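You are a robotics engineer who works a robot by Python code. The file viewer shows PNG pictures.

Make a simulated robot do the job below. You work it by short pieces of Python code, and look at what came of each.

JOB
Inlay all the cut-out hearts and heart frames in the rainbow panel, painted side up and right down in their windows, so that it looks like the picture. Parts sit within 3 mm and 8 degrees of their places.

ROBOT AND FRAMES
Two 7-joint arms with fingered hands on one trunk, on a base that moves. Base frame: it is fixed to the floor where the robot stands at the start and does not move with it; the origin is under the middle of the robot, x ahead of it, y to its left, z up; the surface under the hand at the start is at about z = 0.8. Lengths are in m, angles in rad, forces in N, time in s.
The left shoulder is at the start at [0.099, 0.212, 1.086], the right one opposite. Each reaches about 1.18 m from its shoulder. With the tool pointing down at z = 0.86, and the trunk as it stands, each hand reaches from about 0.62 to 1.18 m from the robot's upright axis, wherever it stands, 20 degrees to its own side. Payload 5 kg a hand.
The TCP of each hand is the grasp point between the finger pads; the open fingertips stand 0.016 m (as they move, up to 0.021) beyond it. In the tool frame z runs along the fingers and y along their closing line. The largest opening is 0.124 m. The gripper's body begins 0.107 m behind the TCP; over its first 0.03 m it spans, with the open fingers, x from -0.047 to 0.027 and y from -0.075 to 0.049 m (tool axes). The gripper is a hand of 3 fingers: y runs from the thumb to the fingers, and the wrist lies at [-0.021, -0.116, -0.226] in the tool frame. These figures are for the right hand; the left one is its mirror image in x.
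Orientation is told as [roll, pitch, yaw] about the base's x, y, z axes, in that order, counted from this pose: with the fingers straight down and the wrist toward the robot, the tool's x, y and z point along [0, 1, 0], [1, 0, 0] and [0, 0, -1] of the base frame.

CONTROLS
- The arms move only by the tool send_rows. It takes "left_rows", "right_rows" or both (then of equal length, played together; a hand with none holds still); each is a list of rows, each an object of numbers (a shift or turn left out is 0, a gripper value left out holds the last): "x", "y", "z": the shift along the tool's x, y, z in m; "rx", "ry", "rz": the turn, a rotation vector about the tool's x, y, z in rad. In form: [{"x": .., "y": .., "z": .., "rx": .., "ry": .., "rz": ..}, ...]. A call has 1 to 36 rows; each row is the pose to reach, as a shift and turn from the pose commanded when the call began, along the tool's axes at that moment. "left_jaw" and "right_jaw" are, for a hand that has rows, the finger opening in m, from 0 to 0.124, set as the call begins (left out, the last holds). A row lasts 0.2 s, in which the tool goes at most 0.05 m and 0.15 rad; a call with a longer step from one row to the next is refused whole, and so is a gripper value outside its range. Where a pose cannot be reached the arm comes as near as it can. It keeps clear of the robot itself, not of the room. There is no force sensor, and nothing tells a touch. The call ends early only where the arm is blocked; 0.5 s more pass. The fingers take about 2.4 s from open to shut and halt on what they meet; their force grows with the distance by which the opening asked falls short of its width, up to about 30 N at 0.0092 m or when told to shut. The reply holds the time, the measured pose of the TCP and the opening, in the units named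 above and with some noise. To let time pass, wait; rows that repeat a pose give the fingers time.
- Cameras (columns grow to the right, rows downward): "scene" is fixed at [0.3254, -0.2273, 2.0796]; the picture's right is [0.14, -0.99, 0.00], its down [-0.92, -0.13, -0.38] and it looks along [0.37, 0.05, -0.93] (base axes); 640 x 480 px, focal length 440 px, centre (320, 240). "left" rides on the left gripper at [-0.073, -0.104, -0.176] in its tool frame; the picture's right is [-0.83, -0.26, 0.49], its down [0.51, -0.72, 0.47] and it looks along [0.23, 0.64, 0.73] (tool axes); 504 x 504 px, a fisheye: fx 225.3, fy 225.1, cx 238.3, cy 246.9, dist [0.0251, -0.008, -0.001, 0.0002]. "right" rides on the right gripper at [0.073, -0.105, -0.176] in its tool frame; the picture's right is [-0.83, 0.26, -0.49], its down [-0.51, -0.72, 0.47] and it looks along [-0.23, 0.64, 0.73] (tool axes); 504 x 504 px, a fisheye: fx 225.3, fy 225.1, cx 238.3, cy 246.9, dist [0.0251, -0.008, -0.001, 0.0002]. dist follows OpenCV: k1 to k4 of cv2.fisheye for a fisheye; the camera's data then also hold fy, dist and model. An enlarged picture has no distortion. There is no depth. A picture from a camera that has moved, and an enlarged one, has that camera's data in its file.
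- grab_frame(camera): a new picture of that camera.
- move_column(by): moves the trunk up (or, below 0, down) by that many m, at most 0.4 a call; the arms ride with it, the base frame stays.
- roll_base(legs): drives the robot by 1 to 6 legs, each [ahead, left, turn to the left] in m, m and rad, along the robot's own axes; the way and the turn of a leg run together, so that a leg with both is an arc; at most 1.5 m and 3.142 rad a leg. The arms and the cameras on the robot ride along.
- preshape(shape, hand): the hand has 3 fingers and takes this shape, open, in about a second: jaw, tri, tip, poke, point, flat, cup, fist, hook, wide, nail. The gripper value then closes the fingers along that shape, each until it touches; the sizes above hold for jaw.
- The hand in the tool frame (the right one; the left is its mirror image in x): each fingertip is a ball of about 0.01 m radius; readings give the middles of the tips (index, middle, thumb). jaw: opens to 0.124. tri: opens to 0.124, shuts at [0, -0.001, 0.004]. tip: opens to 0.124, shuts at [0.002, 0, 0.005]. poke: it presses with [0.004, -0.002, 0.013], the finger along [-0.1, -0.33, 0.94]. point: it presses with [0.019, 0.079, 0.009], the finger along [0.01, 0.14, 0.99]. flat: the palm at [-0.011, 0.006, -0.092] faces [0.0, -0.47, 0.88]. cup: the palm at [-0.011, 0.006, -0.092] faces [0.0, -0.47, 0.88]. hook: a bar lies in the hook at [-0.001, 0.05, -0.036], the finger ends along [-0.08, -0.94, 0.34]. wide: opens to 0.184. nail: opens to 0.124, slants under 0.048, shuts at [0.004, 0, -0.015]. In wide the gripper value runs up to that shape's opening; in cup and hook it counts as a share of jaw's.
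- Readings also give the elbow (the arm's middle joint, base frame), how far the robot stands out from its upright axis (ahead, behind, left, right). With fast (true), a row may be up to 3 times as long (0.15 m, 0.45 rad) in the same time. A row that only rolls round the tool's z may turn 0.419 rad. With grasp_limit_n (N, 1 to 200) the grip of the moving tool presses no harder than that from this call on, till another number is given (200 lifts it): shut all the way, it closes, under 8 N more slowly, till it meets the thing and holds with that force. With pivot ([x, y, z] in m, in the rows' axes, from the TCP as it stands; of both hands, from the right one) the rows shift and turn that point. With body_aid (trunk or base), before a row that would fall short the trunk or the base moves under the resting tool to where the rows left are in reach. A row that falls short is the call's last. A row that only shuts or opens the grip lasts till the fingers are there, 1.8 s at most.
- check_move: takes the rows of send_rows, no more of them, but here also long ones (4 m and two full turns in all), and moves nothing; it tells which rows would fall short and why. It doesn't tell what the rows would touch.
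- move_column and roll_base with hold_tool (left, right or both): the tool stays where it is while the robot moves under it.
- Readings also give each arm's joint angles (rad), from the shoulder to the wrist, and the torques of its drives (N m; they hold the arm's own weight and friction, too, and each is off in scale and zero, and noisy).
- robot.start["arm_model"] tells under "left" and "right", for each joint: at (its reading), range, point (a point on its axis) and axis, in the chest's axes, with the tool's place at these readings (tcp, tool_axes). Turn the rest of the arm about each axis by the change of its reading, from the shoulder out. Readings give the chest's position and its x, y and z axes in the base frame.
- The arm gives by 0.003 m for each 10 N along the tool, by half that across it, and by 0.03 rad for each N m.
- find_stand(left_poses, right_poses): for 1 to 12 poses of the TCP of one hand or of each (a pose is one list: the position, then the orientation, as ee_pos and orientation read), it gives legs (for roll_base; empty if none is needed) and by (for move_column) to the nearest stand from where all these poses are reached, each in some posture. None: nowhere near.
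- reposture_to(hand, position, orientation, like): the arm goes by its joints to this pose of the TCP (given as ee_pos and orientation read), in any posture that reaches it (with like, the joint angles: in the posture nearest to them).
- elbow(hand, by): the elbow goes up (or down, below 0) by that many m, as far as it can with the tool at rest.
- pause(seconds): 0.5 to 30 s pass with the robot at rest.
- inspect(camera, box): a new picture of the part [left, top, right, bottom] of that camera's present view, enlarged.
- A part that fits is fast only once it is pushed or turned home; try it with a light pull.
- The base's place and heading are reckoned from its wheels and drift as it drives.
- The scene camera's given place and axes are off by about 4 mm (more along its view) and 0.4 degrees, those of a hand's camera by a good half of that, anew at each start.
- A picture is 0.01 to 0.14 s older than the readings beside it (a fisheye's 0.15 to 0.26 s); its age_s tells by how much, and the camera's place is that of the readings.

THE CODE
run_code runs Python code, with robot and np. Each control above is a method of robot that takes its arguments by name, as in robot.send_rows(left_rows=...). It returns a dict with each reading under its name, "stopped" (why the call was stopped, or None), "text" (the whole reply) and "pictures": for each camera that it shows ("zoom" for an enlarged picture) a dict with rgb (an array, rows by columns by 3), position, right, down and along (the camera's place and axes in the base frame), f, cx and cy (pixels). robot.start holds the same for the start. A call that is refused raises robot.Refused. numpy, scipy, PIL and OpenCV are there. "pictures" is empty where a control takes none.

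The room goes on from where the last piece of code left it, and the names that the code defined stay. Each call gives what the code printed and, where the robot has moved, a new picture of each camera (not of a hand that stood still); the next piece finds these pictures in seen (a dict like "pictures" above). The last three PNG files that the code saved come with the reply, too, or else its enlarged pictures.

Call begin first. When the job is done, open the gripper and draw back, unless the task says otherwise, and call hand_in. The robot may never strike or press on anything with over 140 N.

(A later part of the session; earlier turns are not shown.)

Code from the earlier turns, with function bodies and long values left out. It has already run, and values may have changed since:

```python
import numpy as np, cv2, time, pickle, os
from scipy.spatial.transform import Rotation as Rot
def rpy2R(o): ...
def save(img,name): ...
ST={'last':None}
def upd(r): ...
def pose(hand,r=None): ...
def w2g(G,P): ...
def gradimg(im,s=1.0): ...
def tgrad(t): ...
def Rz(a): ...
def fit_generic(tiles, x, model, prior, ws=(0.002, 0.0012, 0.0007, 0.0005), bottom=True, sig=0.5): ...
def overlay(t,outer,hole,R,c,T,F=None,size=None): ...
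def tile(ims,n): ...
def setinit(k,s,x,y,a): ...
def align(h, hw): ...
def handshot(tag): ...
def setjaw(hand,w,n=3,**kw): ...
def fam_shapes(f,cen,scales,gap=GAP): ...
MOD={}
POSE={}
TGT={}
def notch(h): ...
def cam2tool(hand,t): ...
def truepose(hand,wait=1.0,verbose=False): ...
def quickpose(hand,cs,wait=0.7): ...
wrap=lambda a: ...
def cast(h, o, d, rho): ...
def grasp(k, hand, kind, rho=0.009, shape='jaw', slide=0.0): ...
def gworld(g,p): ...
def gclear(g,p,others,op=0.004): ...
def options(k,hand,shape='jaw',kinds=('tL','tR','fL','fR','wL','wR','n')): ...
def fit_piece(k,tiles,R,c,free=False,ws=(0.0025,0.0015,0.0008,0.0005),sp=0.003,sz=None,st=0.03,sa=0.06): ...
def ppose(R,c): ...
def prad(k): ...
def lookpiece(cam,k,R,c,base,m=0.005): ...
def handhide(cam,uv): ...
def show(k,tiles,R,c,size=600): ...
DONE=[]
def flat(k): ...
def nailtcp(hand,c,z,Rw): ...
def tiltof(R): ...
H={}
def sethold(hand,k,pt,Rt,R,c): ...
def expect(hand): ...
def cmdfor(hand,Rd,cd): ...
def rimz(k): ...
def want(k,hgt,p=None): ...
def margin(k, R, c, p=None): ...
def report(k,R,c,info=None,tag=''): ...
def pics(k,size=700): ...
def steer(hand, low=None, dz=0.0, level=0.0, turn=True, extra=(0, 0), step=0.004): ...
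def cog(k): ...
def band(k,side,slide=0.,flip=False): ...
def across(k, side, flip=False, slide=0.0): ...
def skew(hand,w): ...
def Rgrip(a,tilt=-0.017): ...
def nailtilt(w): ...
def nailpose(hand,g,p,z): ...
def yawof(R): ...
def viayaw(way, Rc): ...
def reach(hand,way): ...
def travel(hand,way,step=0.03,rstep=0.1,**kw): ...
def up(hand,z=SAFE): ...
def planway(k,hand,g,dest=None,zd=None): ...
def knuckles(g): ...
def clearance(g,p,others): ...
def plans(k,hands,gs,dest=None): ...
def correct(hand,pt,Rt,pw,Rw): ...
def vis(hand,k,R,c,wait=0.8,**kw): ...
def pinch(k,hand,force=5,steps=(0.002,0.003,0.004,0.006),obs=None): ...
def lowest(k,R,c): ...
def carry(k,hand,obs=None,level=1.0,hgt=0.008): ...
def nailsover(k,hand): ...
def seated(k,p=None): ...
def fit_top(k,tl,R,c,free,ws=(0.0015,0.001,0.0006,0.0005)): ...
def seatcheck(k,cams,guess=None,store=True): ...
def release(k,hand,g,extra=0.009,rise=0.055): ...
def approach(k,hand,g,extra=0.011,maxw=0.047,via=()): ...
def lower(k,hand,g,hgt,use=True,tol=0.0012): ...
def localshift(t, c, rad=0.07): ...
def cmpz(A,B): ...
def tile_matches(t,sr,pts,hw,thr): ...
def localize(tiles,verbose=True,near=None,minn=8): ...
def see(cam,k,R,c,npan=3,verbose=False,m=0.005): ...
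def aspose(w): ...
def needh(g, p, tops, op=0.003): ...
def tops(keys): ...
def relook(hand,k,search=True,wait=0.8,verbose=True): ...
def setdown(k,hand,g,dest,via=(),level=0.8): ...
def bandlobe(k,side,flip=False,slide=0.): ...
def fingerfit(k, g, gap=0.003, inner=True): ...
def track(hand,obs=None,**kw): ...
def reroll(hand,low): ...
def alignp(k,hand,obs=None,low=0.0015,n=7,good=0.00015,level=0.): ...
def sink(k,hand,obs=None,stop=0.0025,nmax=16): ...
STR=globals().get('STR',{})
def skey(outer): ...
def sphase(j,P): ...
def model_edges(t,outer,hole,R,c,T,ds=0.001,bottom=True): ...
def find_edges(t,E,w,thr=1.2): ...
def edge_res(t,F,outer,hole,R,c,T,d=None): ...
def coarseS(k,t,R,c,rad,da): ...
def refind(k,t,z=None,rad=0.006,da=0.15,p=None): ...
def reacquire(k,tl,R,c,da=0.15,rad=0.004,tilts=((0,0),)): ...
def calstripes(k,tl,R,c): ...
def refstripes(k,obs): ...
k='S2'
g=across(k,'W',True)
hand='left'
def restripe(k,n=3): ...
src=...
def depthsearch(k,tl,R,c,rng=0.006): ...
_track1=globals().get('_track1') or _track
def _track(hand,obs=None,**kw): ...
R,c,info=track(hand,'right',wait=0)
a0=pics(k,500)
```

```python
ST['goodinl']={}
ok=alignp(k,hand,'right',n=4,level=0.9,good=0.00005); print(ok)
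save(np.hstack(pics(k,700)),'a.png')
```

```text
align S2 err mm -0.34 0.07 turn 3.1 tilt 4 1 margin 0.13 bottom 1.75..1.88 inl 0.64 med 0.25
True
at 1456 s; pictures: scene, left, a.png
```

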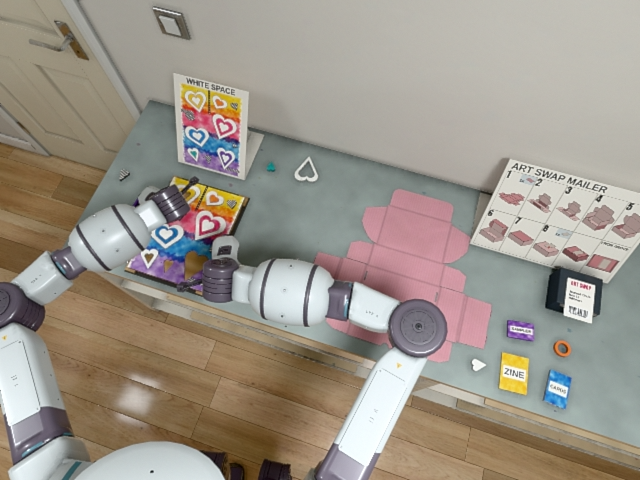

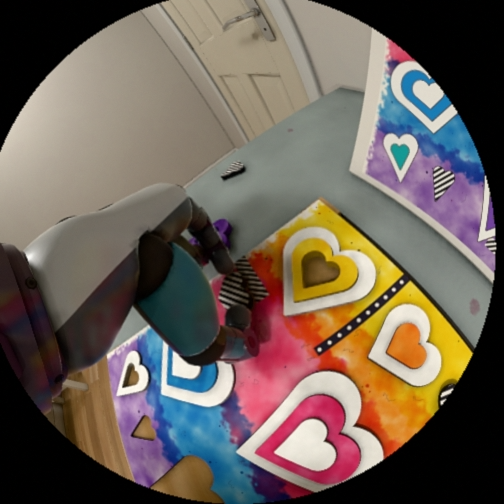

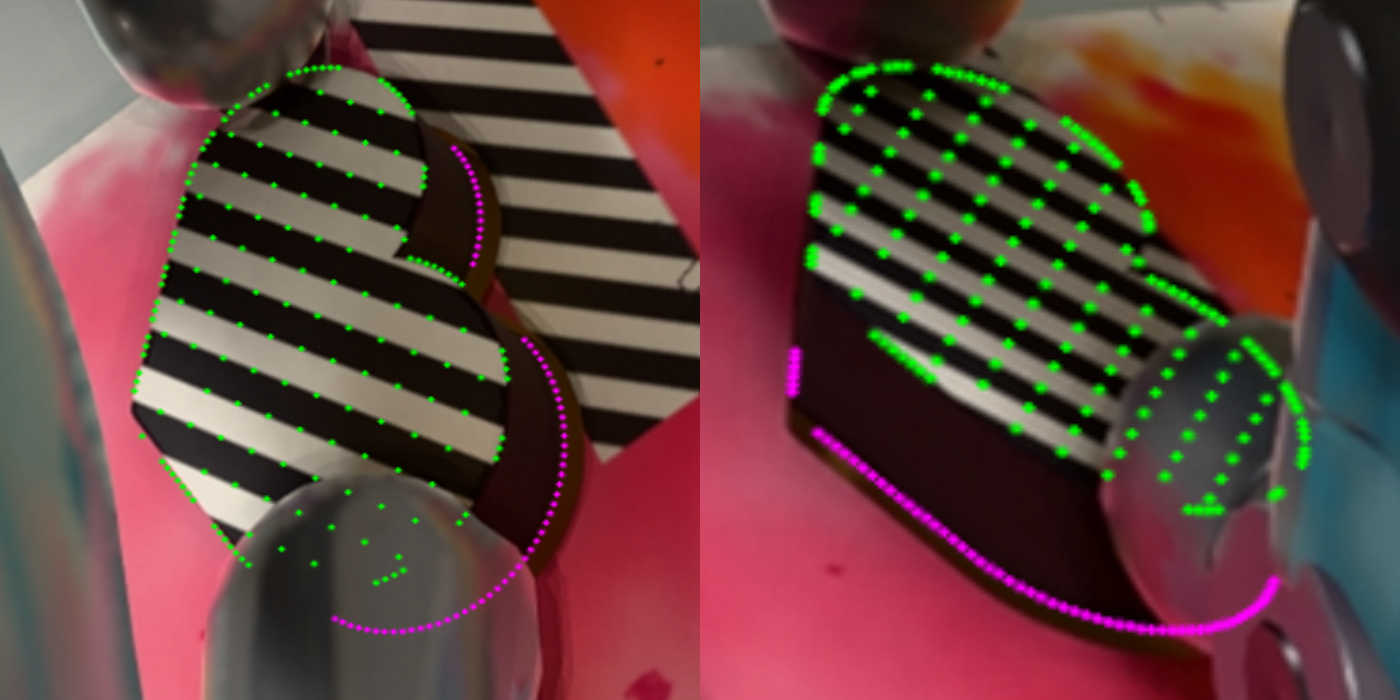

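```python
ent=sink(k,hand,'right',stop=0.003); print(ent)
a0=pics(k,400)
if ent:
    release(k,hand,g,extra=0.003)
    travel('left',[up('left',0.90),(np.array([0.90,0.50,0.91]),rpy2R([0,0,-0.6]))]); upd(robot.pause(seconds=1.0))
    print(seatcheck(k,['right','left','scene'])); a0+=pics(k,400)
    j='S4'
    gs=[across(j,s,f) for s in 'LRW' for f in (False,True)]
    plans(j,['left'],gs)
    print([(g_['name'],needh(g_,TGT[j],tops(DONE))) for g_ in gs]); print(TGT[j],POSE[j])
save(np.hstack(a0),'a.png')
```

```text
down  nails 6.9 push -0.1 S2 err mm -0.27 -0.02 turn 3.6 tilt 4 1 margin 0.19 bottom -0.28..-0.15 inl 0.64 med 0.25
  down  nails 6.0 push -0.0 S2 err mm -0.27 -0.05 turn 3.6 tilt 4 2 margin 0.18 bottom -1.25..-1.09 inl 0.59 med 0.26
  down  nails 4.3 push 0.3 S2 err mm 0.42 0.28 turn 2.3 tilt -3 -4 margin -0.05 bottom -3.09..-2.88 inl 0.58 med 0.25
  down  nails 3.4 push 0.4 S2 err mm 0.27 0.27 turn 3.1 tilt -11 3 margin 0.07 bottom -3.92..-3.60 inl 0.56 med 0.24
True
  seat S2 err mm 0.04 0.45 turn -8.4 tilt 0 -0 margin 0.05 bottom -3.98..-3.97 inl 0.85 med 0.24
  over the floor 0.02..0.03 mm ['right', 'left', 'scene']
True
S4 left acrossL w 28 cog 5 tip 30 yaw -1.39 -> -1.23 pick 93 V1 place 3 T0 left hand would fall short: row 2, 3, 4, 5 (row 2: the arm is stretched; short by 0.045 m and 0.279 rad; another posture of the ar
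S4 left acrossLf w 28 cog 5 tip 30 yaw 1.75 -> 1.91 pick 92 V1 place 4 T0 left hand would fall short: row 4, 5 (row 4: the arm is stretched; short by 0.05 m and 0.0 rad; another posture of the arm reaches
S4 left acrossR w 28 cog -4 tip 29 yaw 0.93 -> 1.09 pick 62 V1 place -7 T0 OK
S4 left acrossRf w 28 cog -4 tip 29 yaw -2.21 -> -2.05 pick 64 V1 place -8 T0 left hand would fall short: row 2, 3, 4, 5, 6 (row 2: the arm is stretched; short by 0.012 m and 0.14 rad; another posture of the 
S4 left acrossW w 29 cog 8 tip 37 yaw -1.71 -> -1.55 pick 80 V1 place -7 T0 left hand would fall short: row 2, 3, 4, 5 (row 2: the arm is stretched; short by 0.057 m and 0.541 rad; another posture of the ar
S4 left acrossWf w 29 cog 8 tip 37 yaw 1.43 -> 1.59 pick 79 V1 place -5 T0 OK
[('acrossL', (0.0, None)), ('acrossLf', (0.0, None)), ('acrossR', (np.float64(0.0003000000000000138), 'T0')), ('acrossRf', (np.float64(0.0003000000000000138), 'T0')), ('acrossW', (np.float64(0.0003000000000000138), 'T0')), ('acrossWf', (np.float64(0.0003000000000000138), 'T0'))]
[ 0.6978  0.2895 -0.0938] [ 0.9913  0.5271 -0.2502]
at 1471 s; pictures: scene, left, a.png
```

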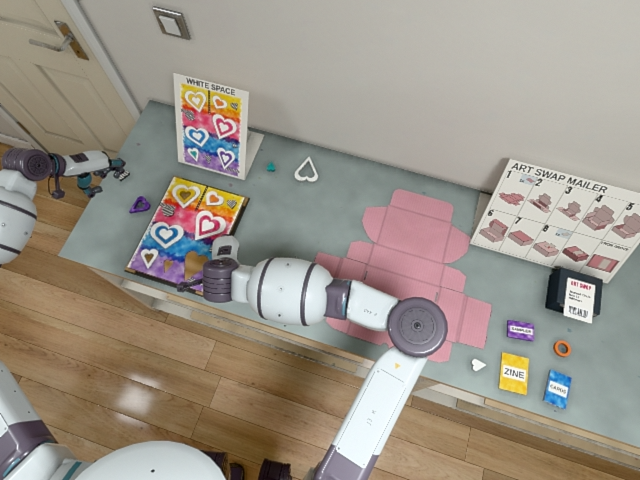

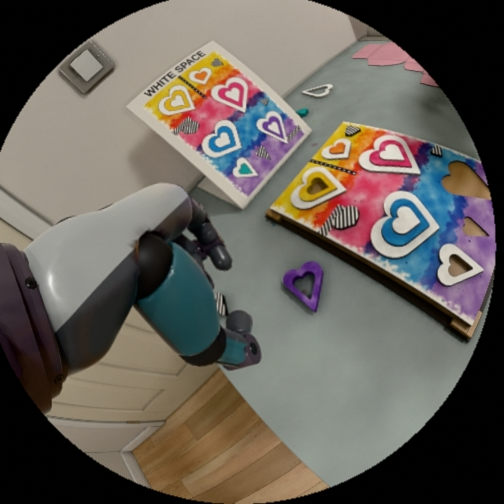

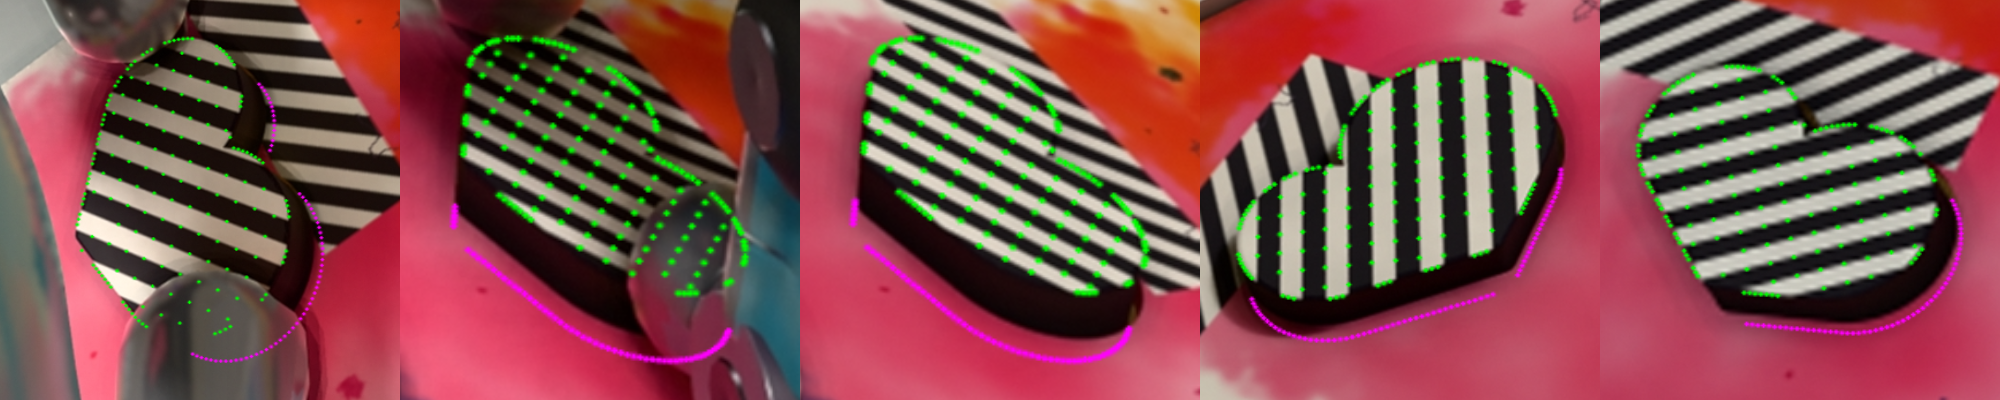

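```python
travel('right',[up('right',0.92),(np.array([0.88,-0.12,0.92]),rpy2R([0,0,0.45]))])
k='S4';hand='left';g=across(k,'R'); ST['goodinl']={}
info=approach(k,hand,g,extra=0.006)
R,c,_=ST['fit']; calstripes(k,ST['tl'],R,c); ST['fit']=fit_piece(k,ST['tl'],R,c); print(ST['fit'][2]['inl'],ST['fit'][2]['med'],MOD[k]['T'])
save(np.hstack(pics(k,800)),'a.png')
```

```text
height fix 0.85
  seen S4 [ 0.9917  0.5285 -0.2526] moved [ 0.483   1.3295 -2.3327] inl 0.39 med 0.20 loc None
  stripes S4 [0.8814 5.438  2.7131 0.5007] n 48 med mm 0.009045789813051175
0.5446808510638298 0.09467664131196586 0.0099
at 1480 s; pictures: scene, right, left, a.png
```

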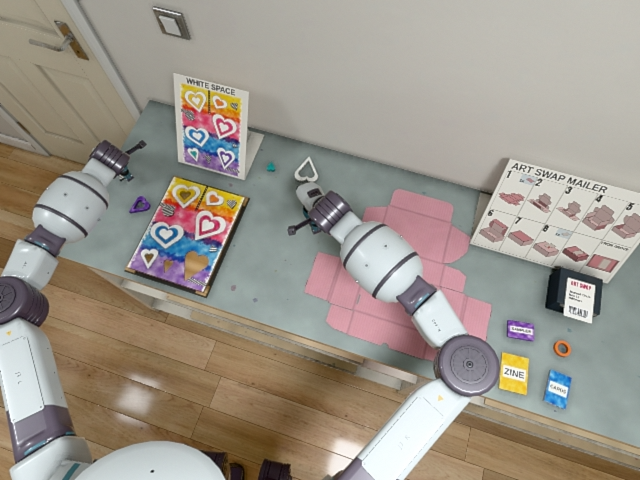

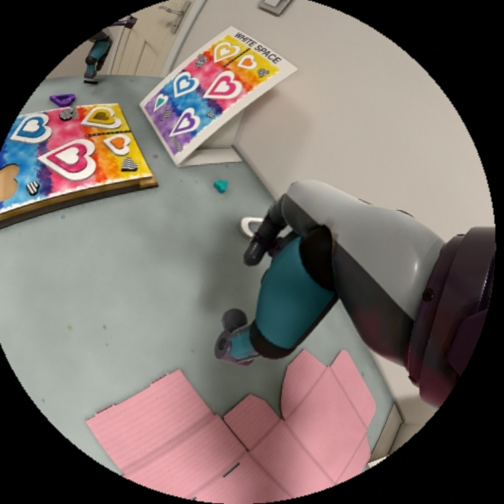

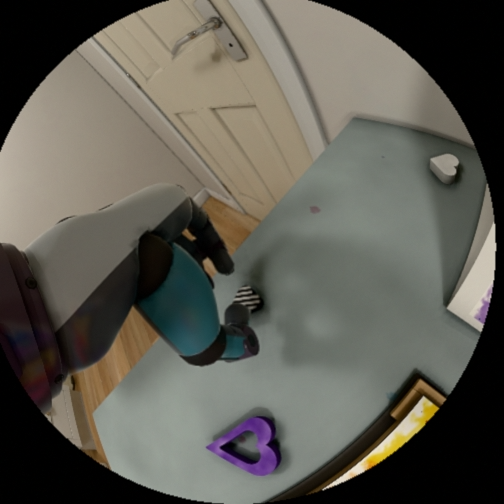

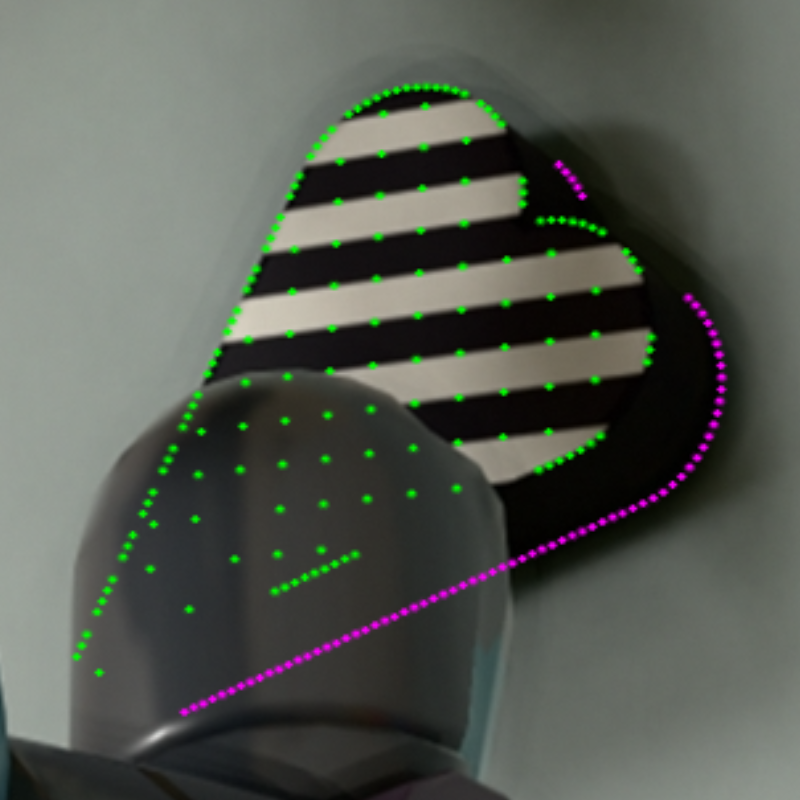

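```python
lower(k,hand,g,0.0058,tol=0.0009)
a0=pics(k,600)
ims=pinch(k,hand,force=4,steps=(0.003,0.004,0.006))
save(np.hstack(a0+ims),'a.png')
```

```text
at 16.9 nails off [-0.331  -0.5363 -0.3061] part moved [ 0.053  -0.3889  3.1952] inl 0.66 grip 0.034
  at 5.8 nails off [-0.4281  0.2759 -0.3489] part moved [-0.1906 -0.9981  1.5579] inl 0.56 grip 0.034
  height fix 0.04
  seen S4 [ 0.9898  0.5273 -0.2585] moved [-1.9743 -1.1254 -6.1144] inl 0.52 med 0.17 loc None
  grip 0.02 [[-0.0047, 0.0173, -0.0148], [0.0131, -0.0039, -0.0671], [-0.0035, -0.0228, -0.0162]]
  lift: nails 7.6 bottom -1.7..2.2 tilt(tool x,y) [-0.088  0.013] in hand [ 0.7 -4.5 -8. ] inl 0.47 grip 0.0193
  lift: nails 12.8 bottom 3.2..7.2 tilt(tool x,y) [-0.09  0.01] in hand [ 0.7 -4.4 -7.7] inl 0.48 grip 0.0193
  lift: nails 19.3 bottom 9.0..13.0 tilt(tool x,y) [-0.094  0.006] in hand [ 1.1 -3.9 -7. ] inl 0.49 grip 0.0193
at 1490 s; pictures: scene, left, a.png
```

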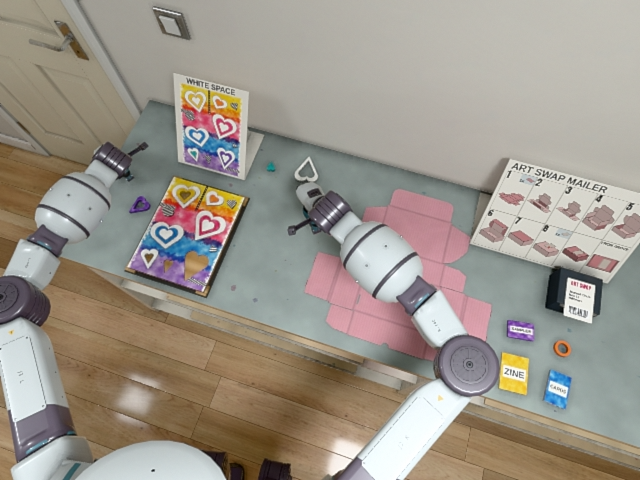

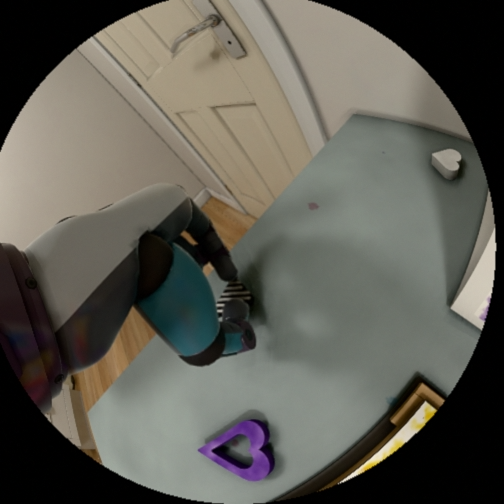

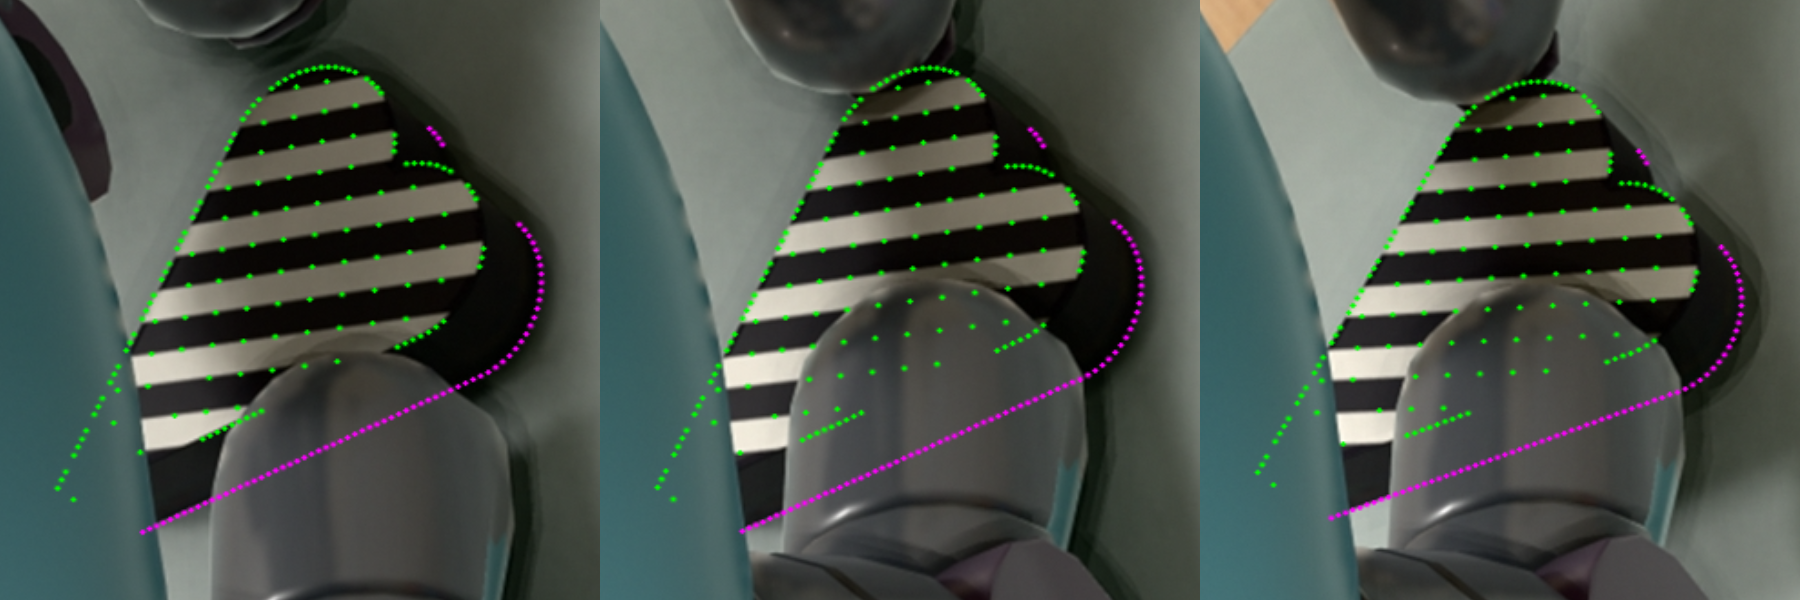

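```python
carry(k,hand,obs=None,level=0.8,hgt=0.009)
R,c,_=ST['fit']; ims=pics(k,600)
for cam in ('scene','right'):
    t,b=see(cam,k,R,c,m=0.008)
    if t: ims+=show(k,[t],R,c,600); print(cam,t['loc'] and t['loc']['n'])
save(np.hstack(ims),'a.png')
```

```text
over S4 err mm -0.70 -0.91 turn 4.8 tilt 38 11 margin -0.76 bottom 9.12..10.75 inl 0.44 med 0.19
scene 74
at 1497 s; pictures: scene, left, a.png
```

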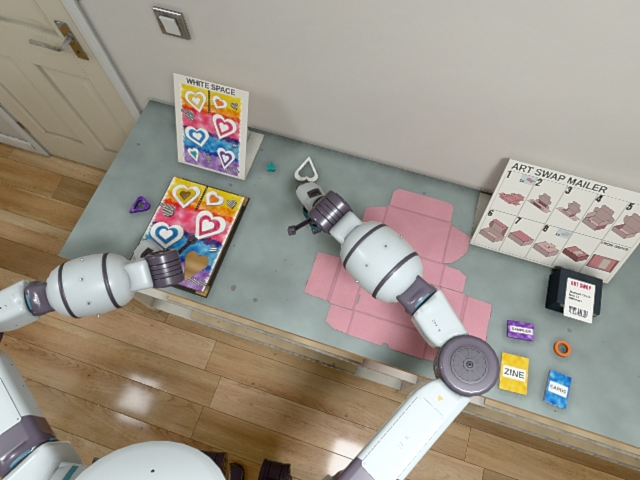

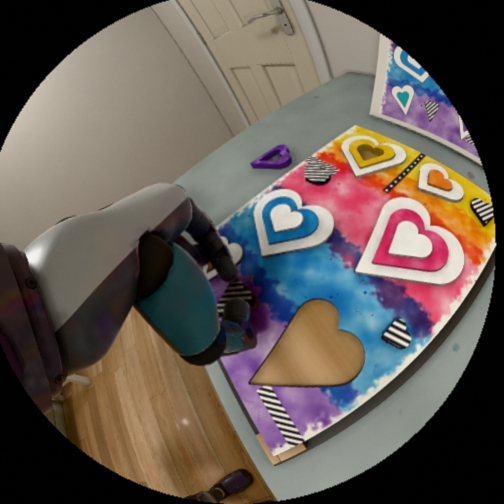

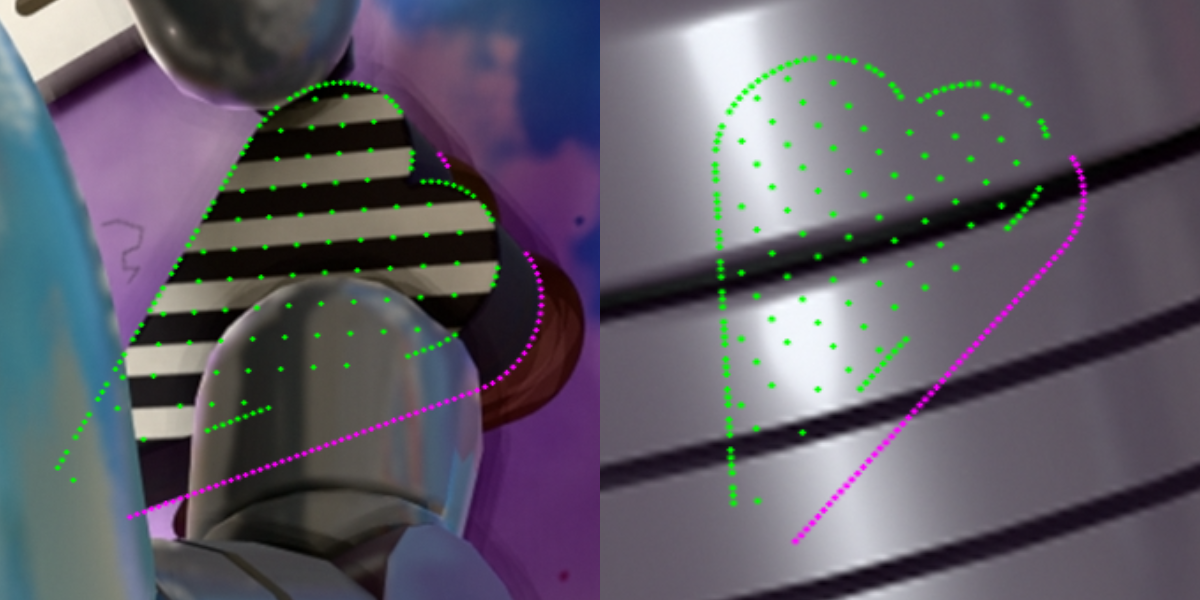

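```python
src=r'''
CAMT={'right':np.array([0.073,-0.105,-0.176]),'left':np.array([-0.073,-0.104,-0.176])}
CAMA={'right':np.array([-0.23,0.64,0.73]),'left':np.array([0.23,0.64,0.73])}
WR={'right':np.array([-0.021,-0.116,-0.226]),'left':np.array([0.021,-0.116,-0.226])}
def segd(P,a,b):
    P=np.atleast_2d(P); s=np.clip((P-a)@(b-a)/((b-a)@(b-a)),0,1); return np.linalg.norm(P-a-s[:,None]*(b-a),axis=1)
def bodies(hand,p,R,elbow=None):
    w=p+R@WR[hand]; B=[(p+R@[0,0,-0.04],p+R@[0,-0.01,-0.13],0.05),(p+R@[0,-0.01,-0.13],w,0.055),(p+R@CAMT[hand],w,0.03)]
    if elbow is not None: B.append((w,np.array(elbow),0.07))
    return B
def gap(B1,B2):
    return min(segd(np.linspace(a,b,8),c_,d).min()-r-s for a,b,r in B1 for c_,d,s in B2)
'''
open('lib28.py','w').write(src); exec(src)
pl,Rl=pose('left'); BL=bodies('left',pl,Rl,ST['last']['left_elbow']); print(ST['last']['left_elbow'],pl)
for p,rpy in [((0.58,0.08,0.87),(0,0,0.)),((0.60,0.05,0.87),(0,0,0.2)),((0.58,0.10,0.87),(0,-0.4,0.2)),((0.60,0.10,0.87),(0,-0.7,0.3)),((0.60,0.06,0.87),(0,-0.5,0.4)),((0.56,0.12,0.86),(0,-0.6,0.2))]:
    Rr=rpy2R(rpy); p=np.array(p); cp=p+Rr@CAMT['right']; d=c-cp; L=np.linalg.norm(d)
    print(p,rpy,'cam',cp,'az %.2f el %.2f cos %.2f'%(np.arctan2(d[1],d[0]),np.arcsin(-d[2]/L),d@(Rr@CAMA['right'])/L),'gap %.3f'%gap(bodies('right',p,Rr),BL),reach('right',[(np.array([0.66,-0.1,0.92]),rpy2R([0,0,0.2])),(p,Rr)]))
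```

```text
[0.4026, 0.5801, 1.1003] [0.6992 0.2921 0.8336]
[0.58 0.08 0.87] (0, 0, 0.0) cam [0.475 0.153 1.046] az 0.55 el 0.67 cos 0.79 gap 0.013 (True, 'every row is in reach')
[0.6  0.05 0.87] (0, 0, 0.2) cam [0.4826 0.1007 1.046 ] az 0.72 el 0.62 cos 0.79 gap 0.036 (True, 'every row is in reach')
[0.58 0.1  0.87] (0, -0.4, 0.2) cam [0.4035 0.1387 0.9912] az 0.47 el 0.43 cos 0.89 gap 0.036 (True, 'every row is in reach')
[0.6  0.1  0.87] (0, -0.7, 0.3) cam [0.3934 0.1125 0.937 ] az 0.53 el 0.27 cos 0.89 gap 0.062 (True, 'every row is in reach')
[0.6  0.06 0.87] (0, -0.5, 0.4) cam [0.409  0.0585 0.9741] az 0.67 el 0.35 cos 0.88 gap 0.075 (False, 'right hand would fall short: row 2 (row 2: joint 5 at its end (1 is at the shoulder); short by 0.017 m and 0.052 rad; another posture of the arm reaches the last pose; with body_aid the robot looks for a place from which the rows ')
[0.56 0.12 0.86] (0, -0.6, 0.2) cam [0.3632 0.1546 0.946 ] az 0.38 el 0.29 cos 0.92 gap 0.066 (True, 'every row is in reach')
at 1497 s; pictures: scene
```

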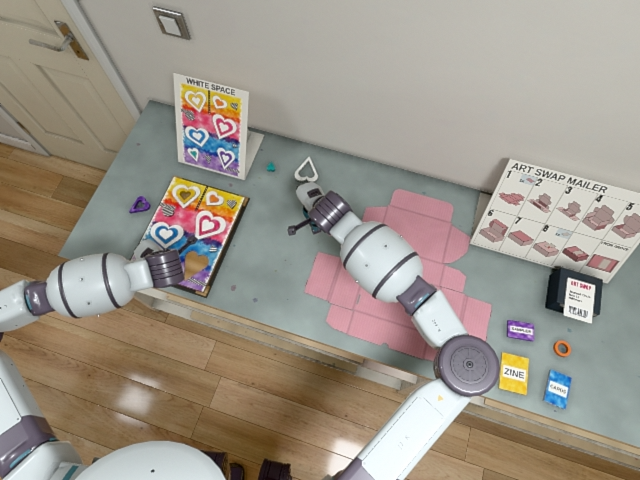

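```python
OBSF=(np.array([0.565,0.085,0.885]),rpy2R([0,-0.42,0.15]))
print(gap(bodies('right',*OBSF),BL))
travel('right',[(np.array([0.66,-0.1,0.92]),rpy2R([0,0,0.2])),(np.array([0.57,-0.03,0.90]),OBSF[1]),OBSF],step=0.025)
R,c,info=track(hand,'right',wait=1.2); report(k,R,c,info,'two views'); print(len(ST['tl']),[t['loc']['n'] for t in ST['tl']]); a0=pics(k,700)
save(np.hstack(a0),'a.png')
```

```text
0.05089362820423721
Traceback (most recent call last):
  File "code132", line 3, in <module>
    travel('right',[(np.array([0.66,-0.1,0.92]),rpy2R([0,0,0.2])),(np.array([0.57,-0.03,0.90]),OBSF[1]),OBSF],step=0.025)
    ~~~~~~^^^^^^^^^^^^^^^^^^^^^^^^^^^^^^^^^^^^^^^^^^^^^^^^^^^^^^^^^^^^^^^^^^^^^^^^^^^^^^^^^^^^^^^^^^^^^^^^^^^^^^^^^^^^^^^
AssertionError: right hand would fall short: row 2, 3 (row 2: joint 4 at its end (1 is at the shoulder); short by 0.039 m and 0.14 rad; another posture of the arm reaches the last pose; with body_aid the robot looks for a place from which the row
at 1497 s; pictures: scene
```

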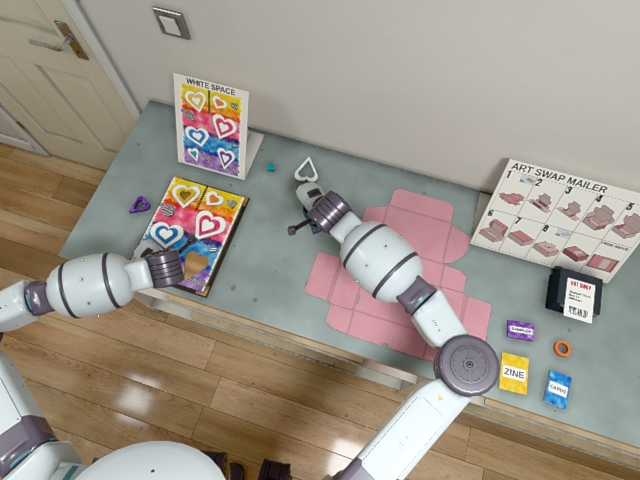

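```python
OBSF=(np.array([0.575,0.095,0.87]),rpy2R([0,-0.42,0.18]))
way=[(np.array([0.66,-0.1,0.92]),rpy2R([0,0,0.2])),OBSF]
print(gap(bodies('right',*OBSF),BL),reach('right',way))
from scipy.spatial.transform import Slerp
sl=Slerp([0,1],Rot.from_matrix([way[0][1],way[1][1]]))
print([round(gap(bodies('right',way[0][0]*(1-s)+way[1][0]*s,sl(s).as_matrix()),BL),3) for s in np.linspace(0,1,6)])
travel('right',way,step=0.025)
R,c,info=track(hand,'right',wait=1.2); report(k,R,c,info,'two views'); print(len(ST['tl']),[t['loc']['n'] for t in ST['tl']]); a0=pics(k,700)
save(np.hstack(a0),'a.png')
```

```text
0.04434087832857142 (True, 'every row is in reach')
[np.float64(0.16), np.float64(0.136), np.float64(0.102), np.float64(0.073), np.float64(0.053), np.float64(0.044)]
  depth search: inl 0.29 -> 0.49, moved [ 0.1043 -1.1153  1.665 ]
two views S4 err mm -0.63 -1.34 turn 1.2 tilt 35 18 margin -1.04 bottom 9.83..11.37 inl 0.49 med 0.27
2 [133, 109]
at 1502 s; pictures: scene, right, a.png
```

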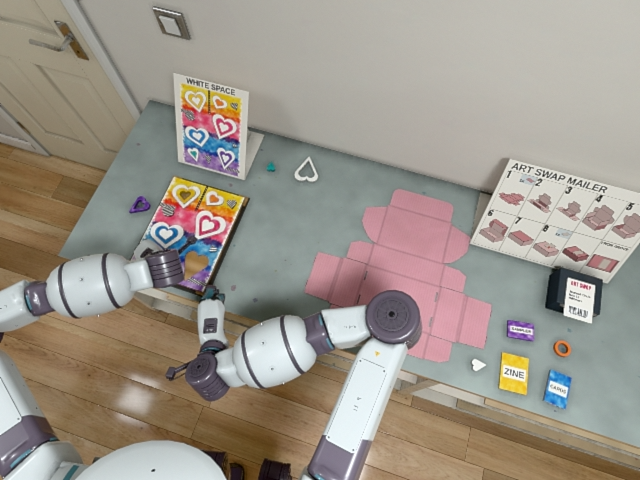

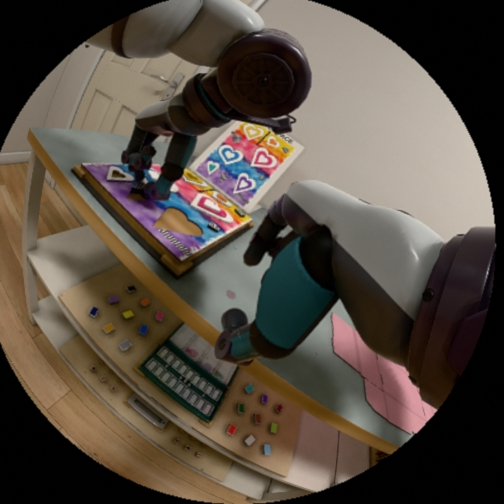

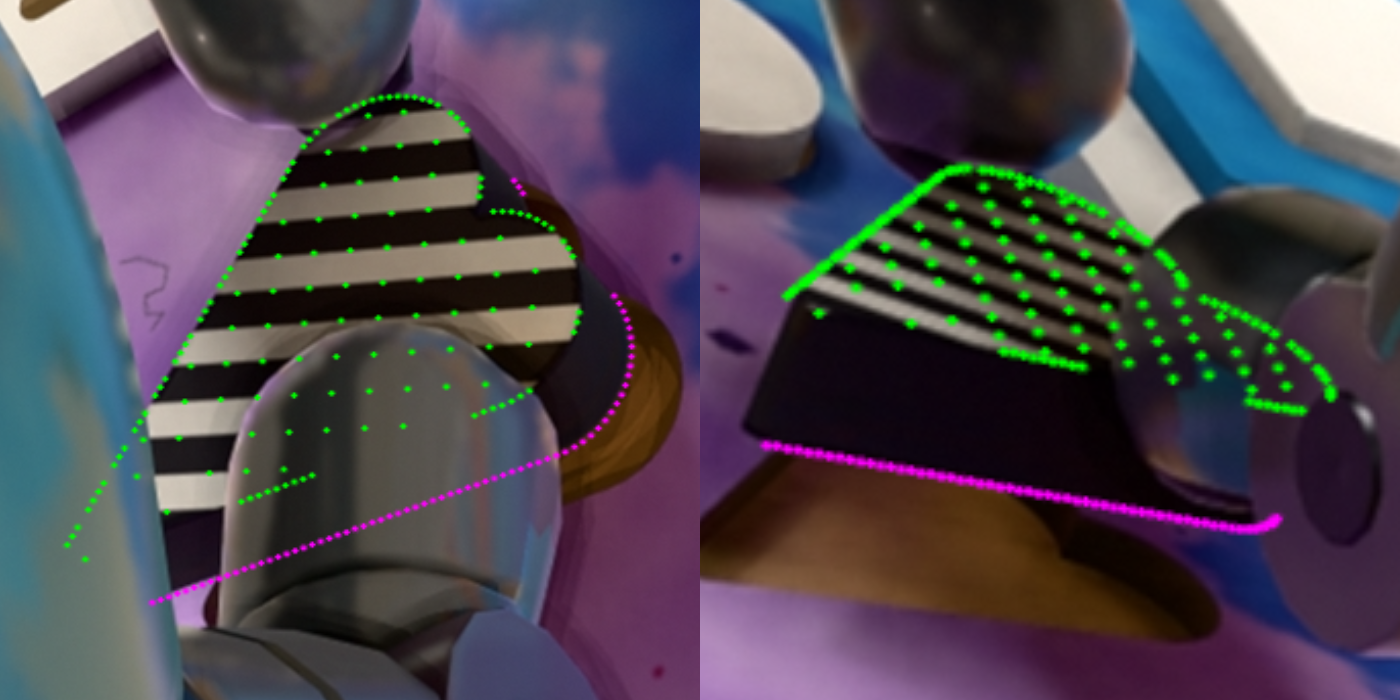

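```python
restripe(k); sethold(hand,k,*ST['pt'],*ST['fit'][:2]); ST['goodinl']={}
ok=alignp(k,hand,'right',n=4,level=0.8,good=0.0); print(ok)
save(np.hstack(pics(k,700)),'a.png')
```

```text
outline only S4 err mm -0.66 -1.40 turn 2.6 tilt 33 16 margin -1.13 bottom 9.92..11.36 inl 0.28 med 0.26
  stripes S4 [0.8809 5.3997 2.7728 0.5048] n 100 med mm 0.0527457597076092
  both S4 err mm -0.67 -1.37 turn 3.1 tilt 34 15 margin -1.11 bottom 9.88..11.35 inl 0.50 med 0.24
  align S4 err mm -0.88 0.07 turn -11.9 tilt -11 -37 margin -0.14 bottom 1.58..2.68 inl 0.54 med 0.24
  shift grid by [0.16 0.25]
  align S4 err mm 0.16 1.00 turn -0.1 tilt -13 -44 margin -0.53 bottom 0.85..2.16 inl 0.57 med 0.25
  align S4 err mm -0.38 -0.16 turn 18.3 tilt 0 -4 margin -0.25 bottom 2.06..2.16 inl 0.53 med 0.23
  shift grid by [-0.29  0.3 ]
  align S4 err mm 0.37 -0.85 turn 5.8 tilt -1 -0 margin -0.44 bottom 2.09..2.11 inl 0.55 med 0.23
False
at 1512 s; pictures: scene, left, a.png
```

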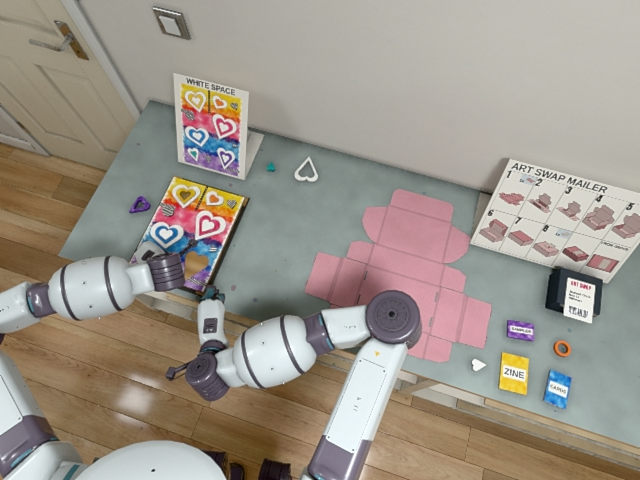

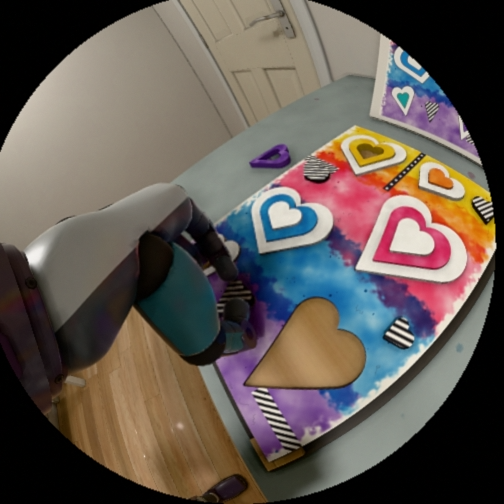

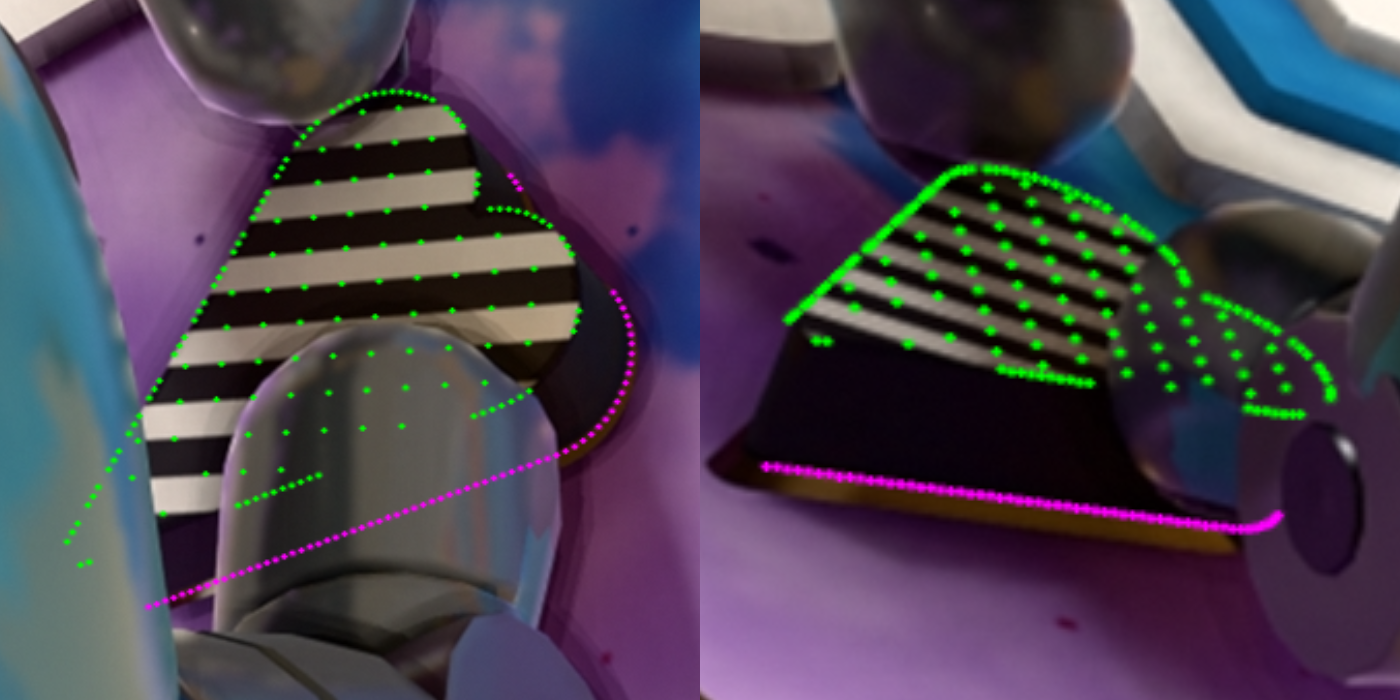

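```python
ent=sink(k,hand,'right',stop=0.0032); print(ent)
save(np.hstack(pics(k,700)),'a.png')
```

```text
steer nails 10.0 push -0.0 S4 err mm 0.16 0.12 turn -3.0 tilt -0 0 margin 0.27 bottom 2.12..2.13 inl 0.53 med 0.24
  down  nails 7.3 push -0.8 S4 err mm -0.83 0.29 turn -28.4 tilt 7 1 margin -0.70 bottom -0.68..-0.37 inl 0.51 med 0.26
  down  nails 6.4 push -0.6 S4 err mm -0.91 0.10 turn -20.7 tilt 32 -11 margin -0.37 bottom -1.97..-0.57 inl 0.45 med 0.26
  down  nails 4.1 push -1.0 S4 err mm -0.14 0.09 turn -17.8 tilt 5 5 margin -0.05 bottom -3.83..-3.58 inl 0.46 med 0.23
True
at 1517 s; pictures: scene, left, a.png
```

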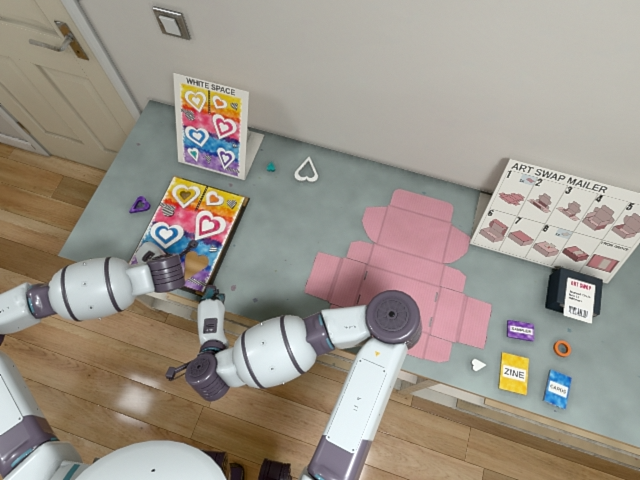

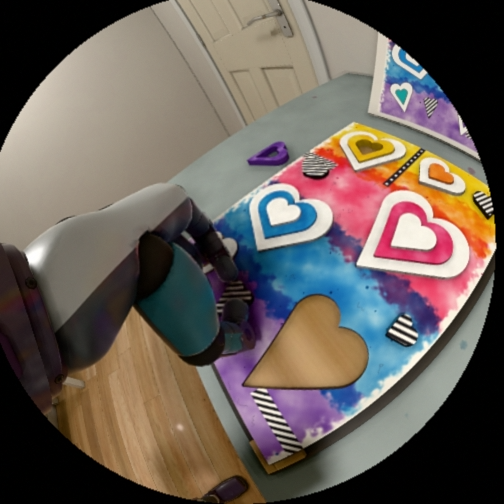

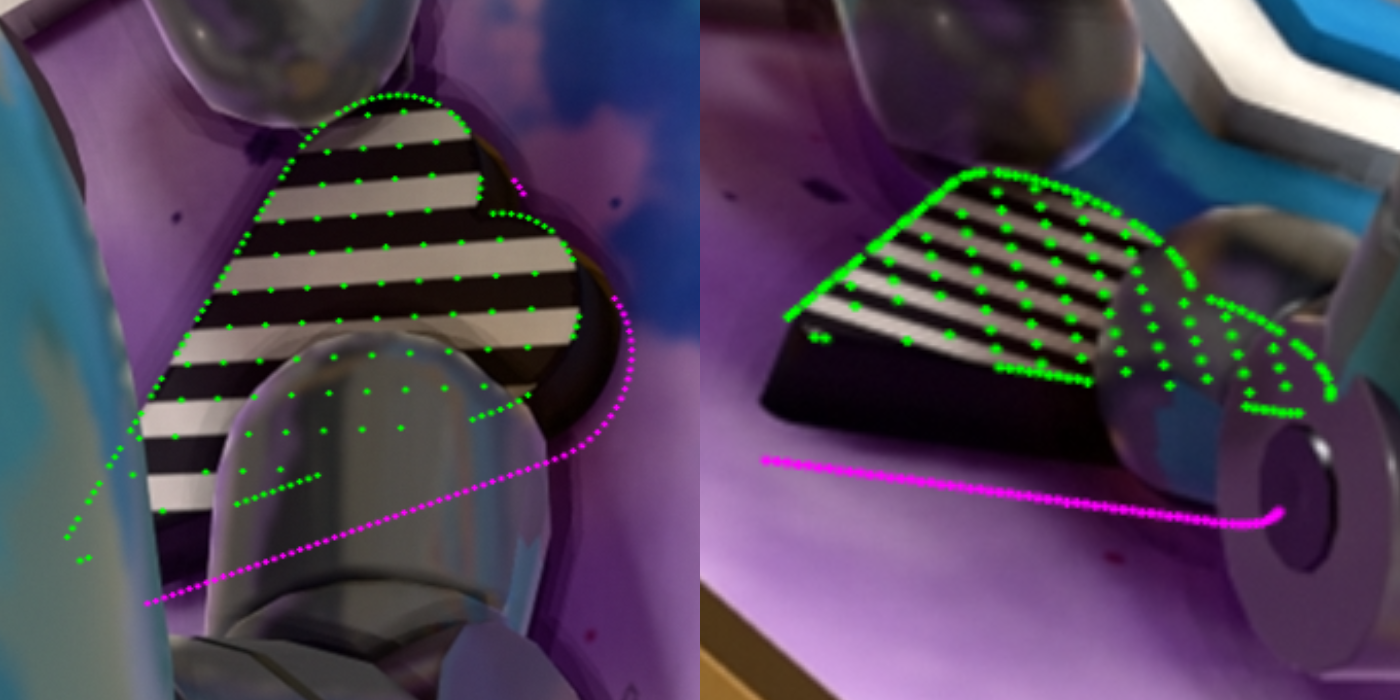

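```python
release(k,hand,g,extra=0.003)
travel('left',[up('left',0.91),(np.array([0.78,0.50,0.91]),rpy2R([0,0,-0.6]))]); upd(robot.pause(seconds=1.0))
travel('right',[(np.array([0.66,-0.05,0.92]),rpy2R([0,0,0.3]))]); upd(robot.pause(seconds=1.0))
print(seatcheck(k,['right','left','scene'])); a0=pics(k,500)
seatcheck('T0',['right','left','scene'],guess=seated('T0',POSE['T0']),store=False)
save(np.hstack(a0),'a.png')
j='V2'
gs=[across(j,s,f) for s in 'LRW' for f in (False,True)]
for g_ in gs: print(g_['name'],'w %.1f cog %.1f tip %.1f'%(g_['w']*1000,g_['cog']*1000,g_['fromtip']*1000),'yaw %.2f -> %.2f'%(gworld(g_,POSE[j])[1],gworld(g_,TGT[j])[1]),reach('right',planway(j,'right',g_)[:4])[1][:100])
print(TGT[j],POSE[j])
```

```text
seat S4 err mm -0.20 0.08 turn -15.6 tilt -2 -1 margin -0.01 bottom -3.98..-3.89 inl 0.90 med 0.23
  over the floor 0.02..0.11 mm ['right', 'left', 'scene']
True
  seat T0 err mm -0.38 -0.21 turn 4.7 tilt 0 1 margin 0.02 bottom -3.94..-3.91 inl 1.00 med 0.11
  over the floor 0.06..0.09 mm ['right', 'left', 'scene']
acrossL w 29.0 cog 1.9 tip 23.3 yaw 0.64 -> -1.35 right hand would fall short: row 2, 3, 4 (row 2: joint 7 at its end (1 is at the shoulder); short by
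acrossLf w 29.0 cog 1.9 tip 23.3 yaw -2.50 -> 1.79 right hand would fall short: row 5, 7 (row 5: joint 1, 6 at its end (1 is at the shoulder); short by
acrossR w 29.8 cog -1.8 tip 23.0 yaw 2.77 -> 0.78 right hand would fall short: row 2, 3, 4, 5 (row 2: joint 7 at its end (1 is at the shoulder); short
acrossRf w 29.8 cog -1.8 tip 23.0 yaw -0.37 -> -2.36 every row is in reach
acrossW w 31.2 cog 6.0 tip 35.1 yaw 0.07 -> -1.91 right hand would fall short: row 2, 4 (row 2: joint 7 at its end (1 is at the shoulder); short by 0.
acrossWf w 31.2 cog 6.0 tip 35.1 yaw -3.07 -> 1.23 right hand would fall short: row 5, 6, 7 (row 5: joint 7 at its end (1 is at the shoulder); short by
[ 0.7054  0.2129 -0.249 ] [ 0.5356 -0.6473  1.7366]
at 1530 s; pictures: scene, right, left, a.png
```

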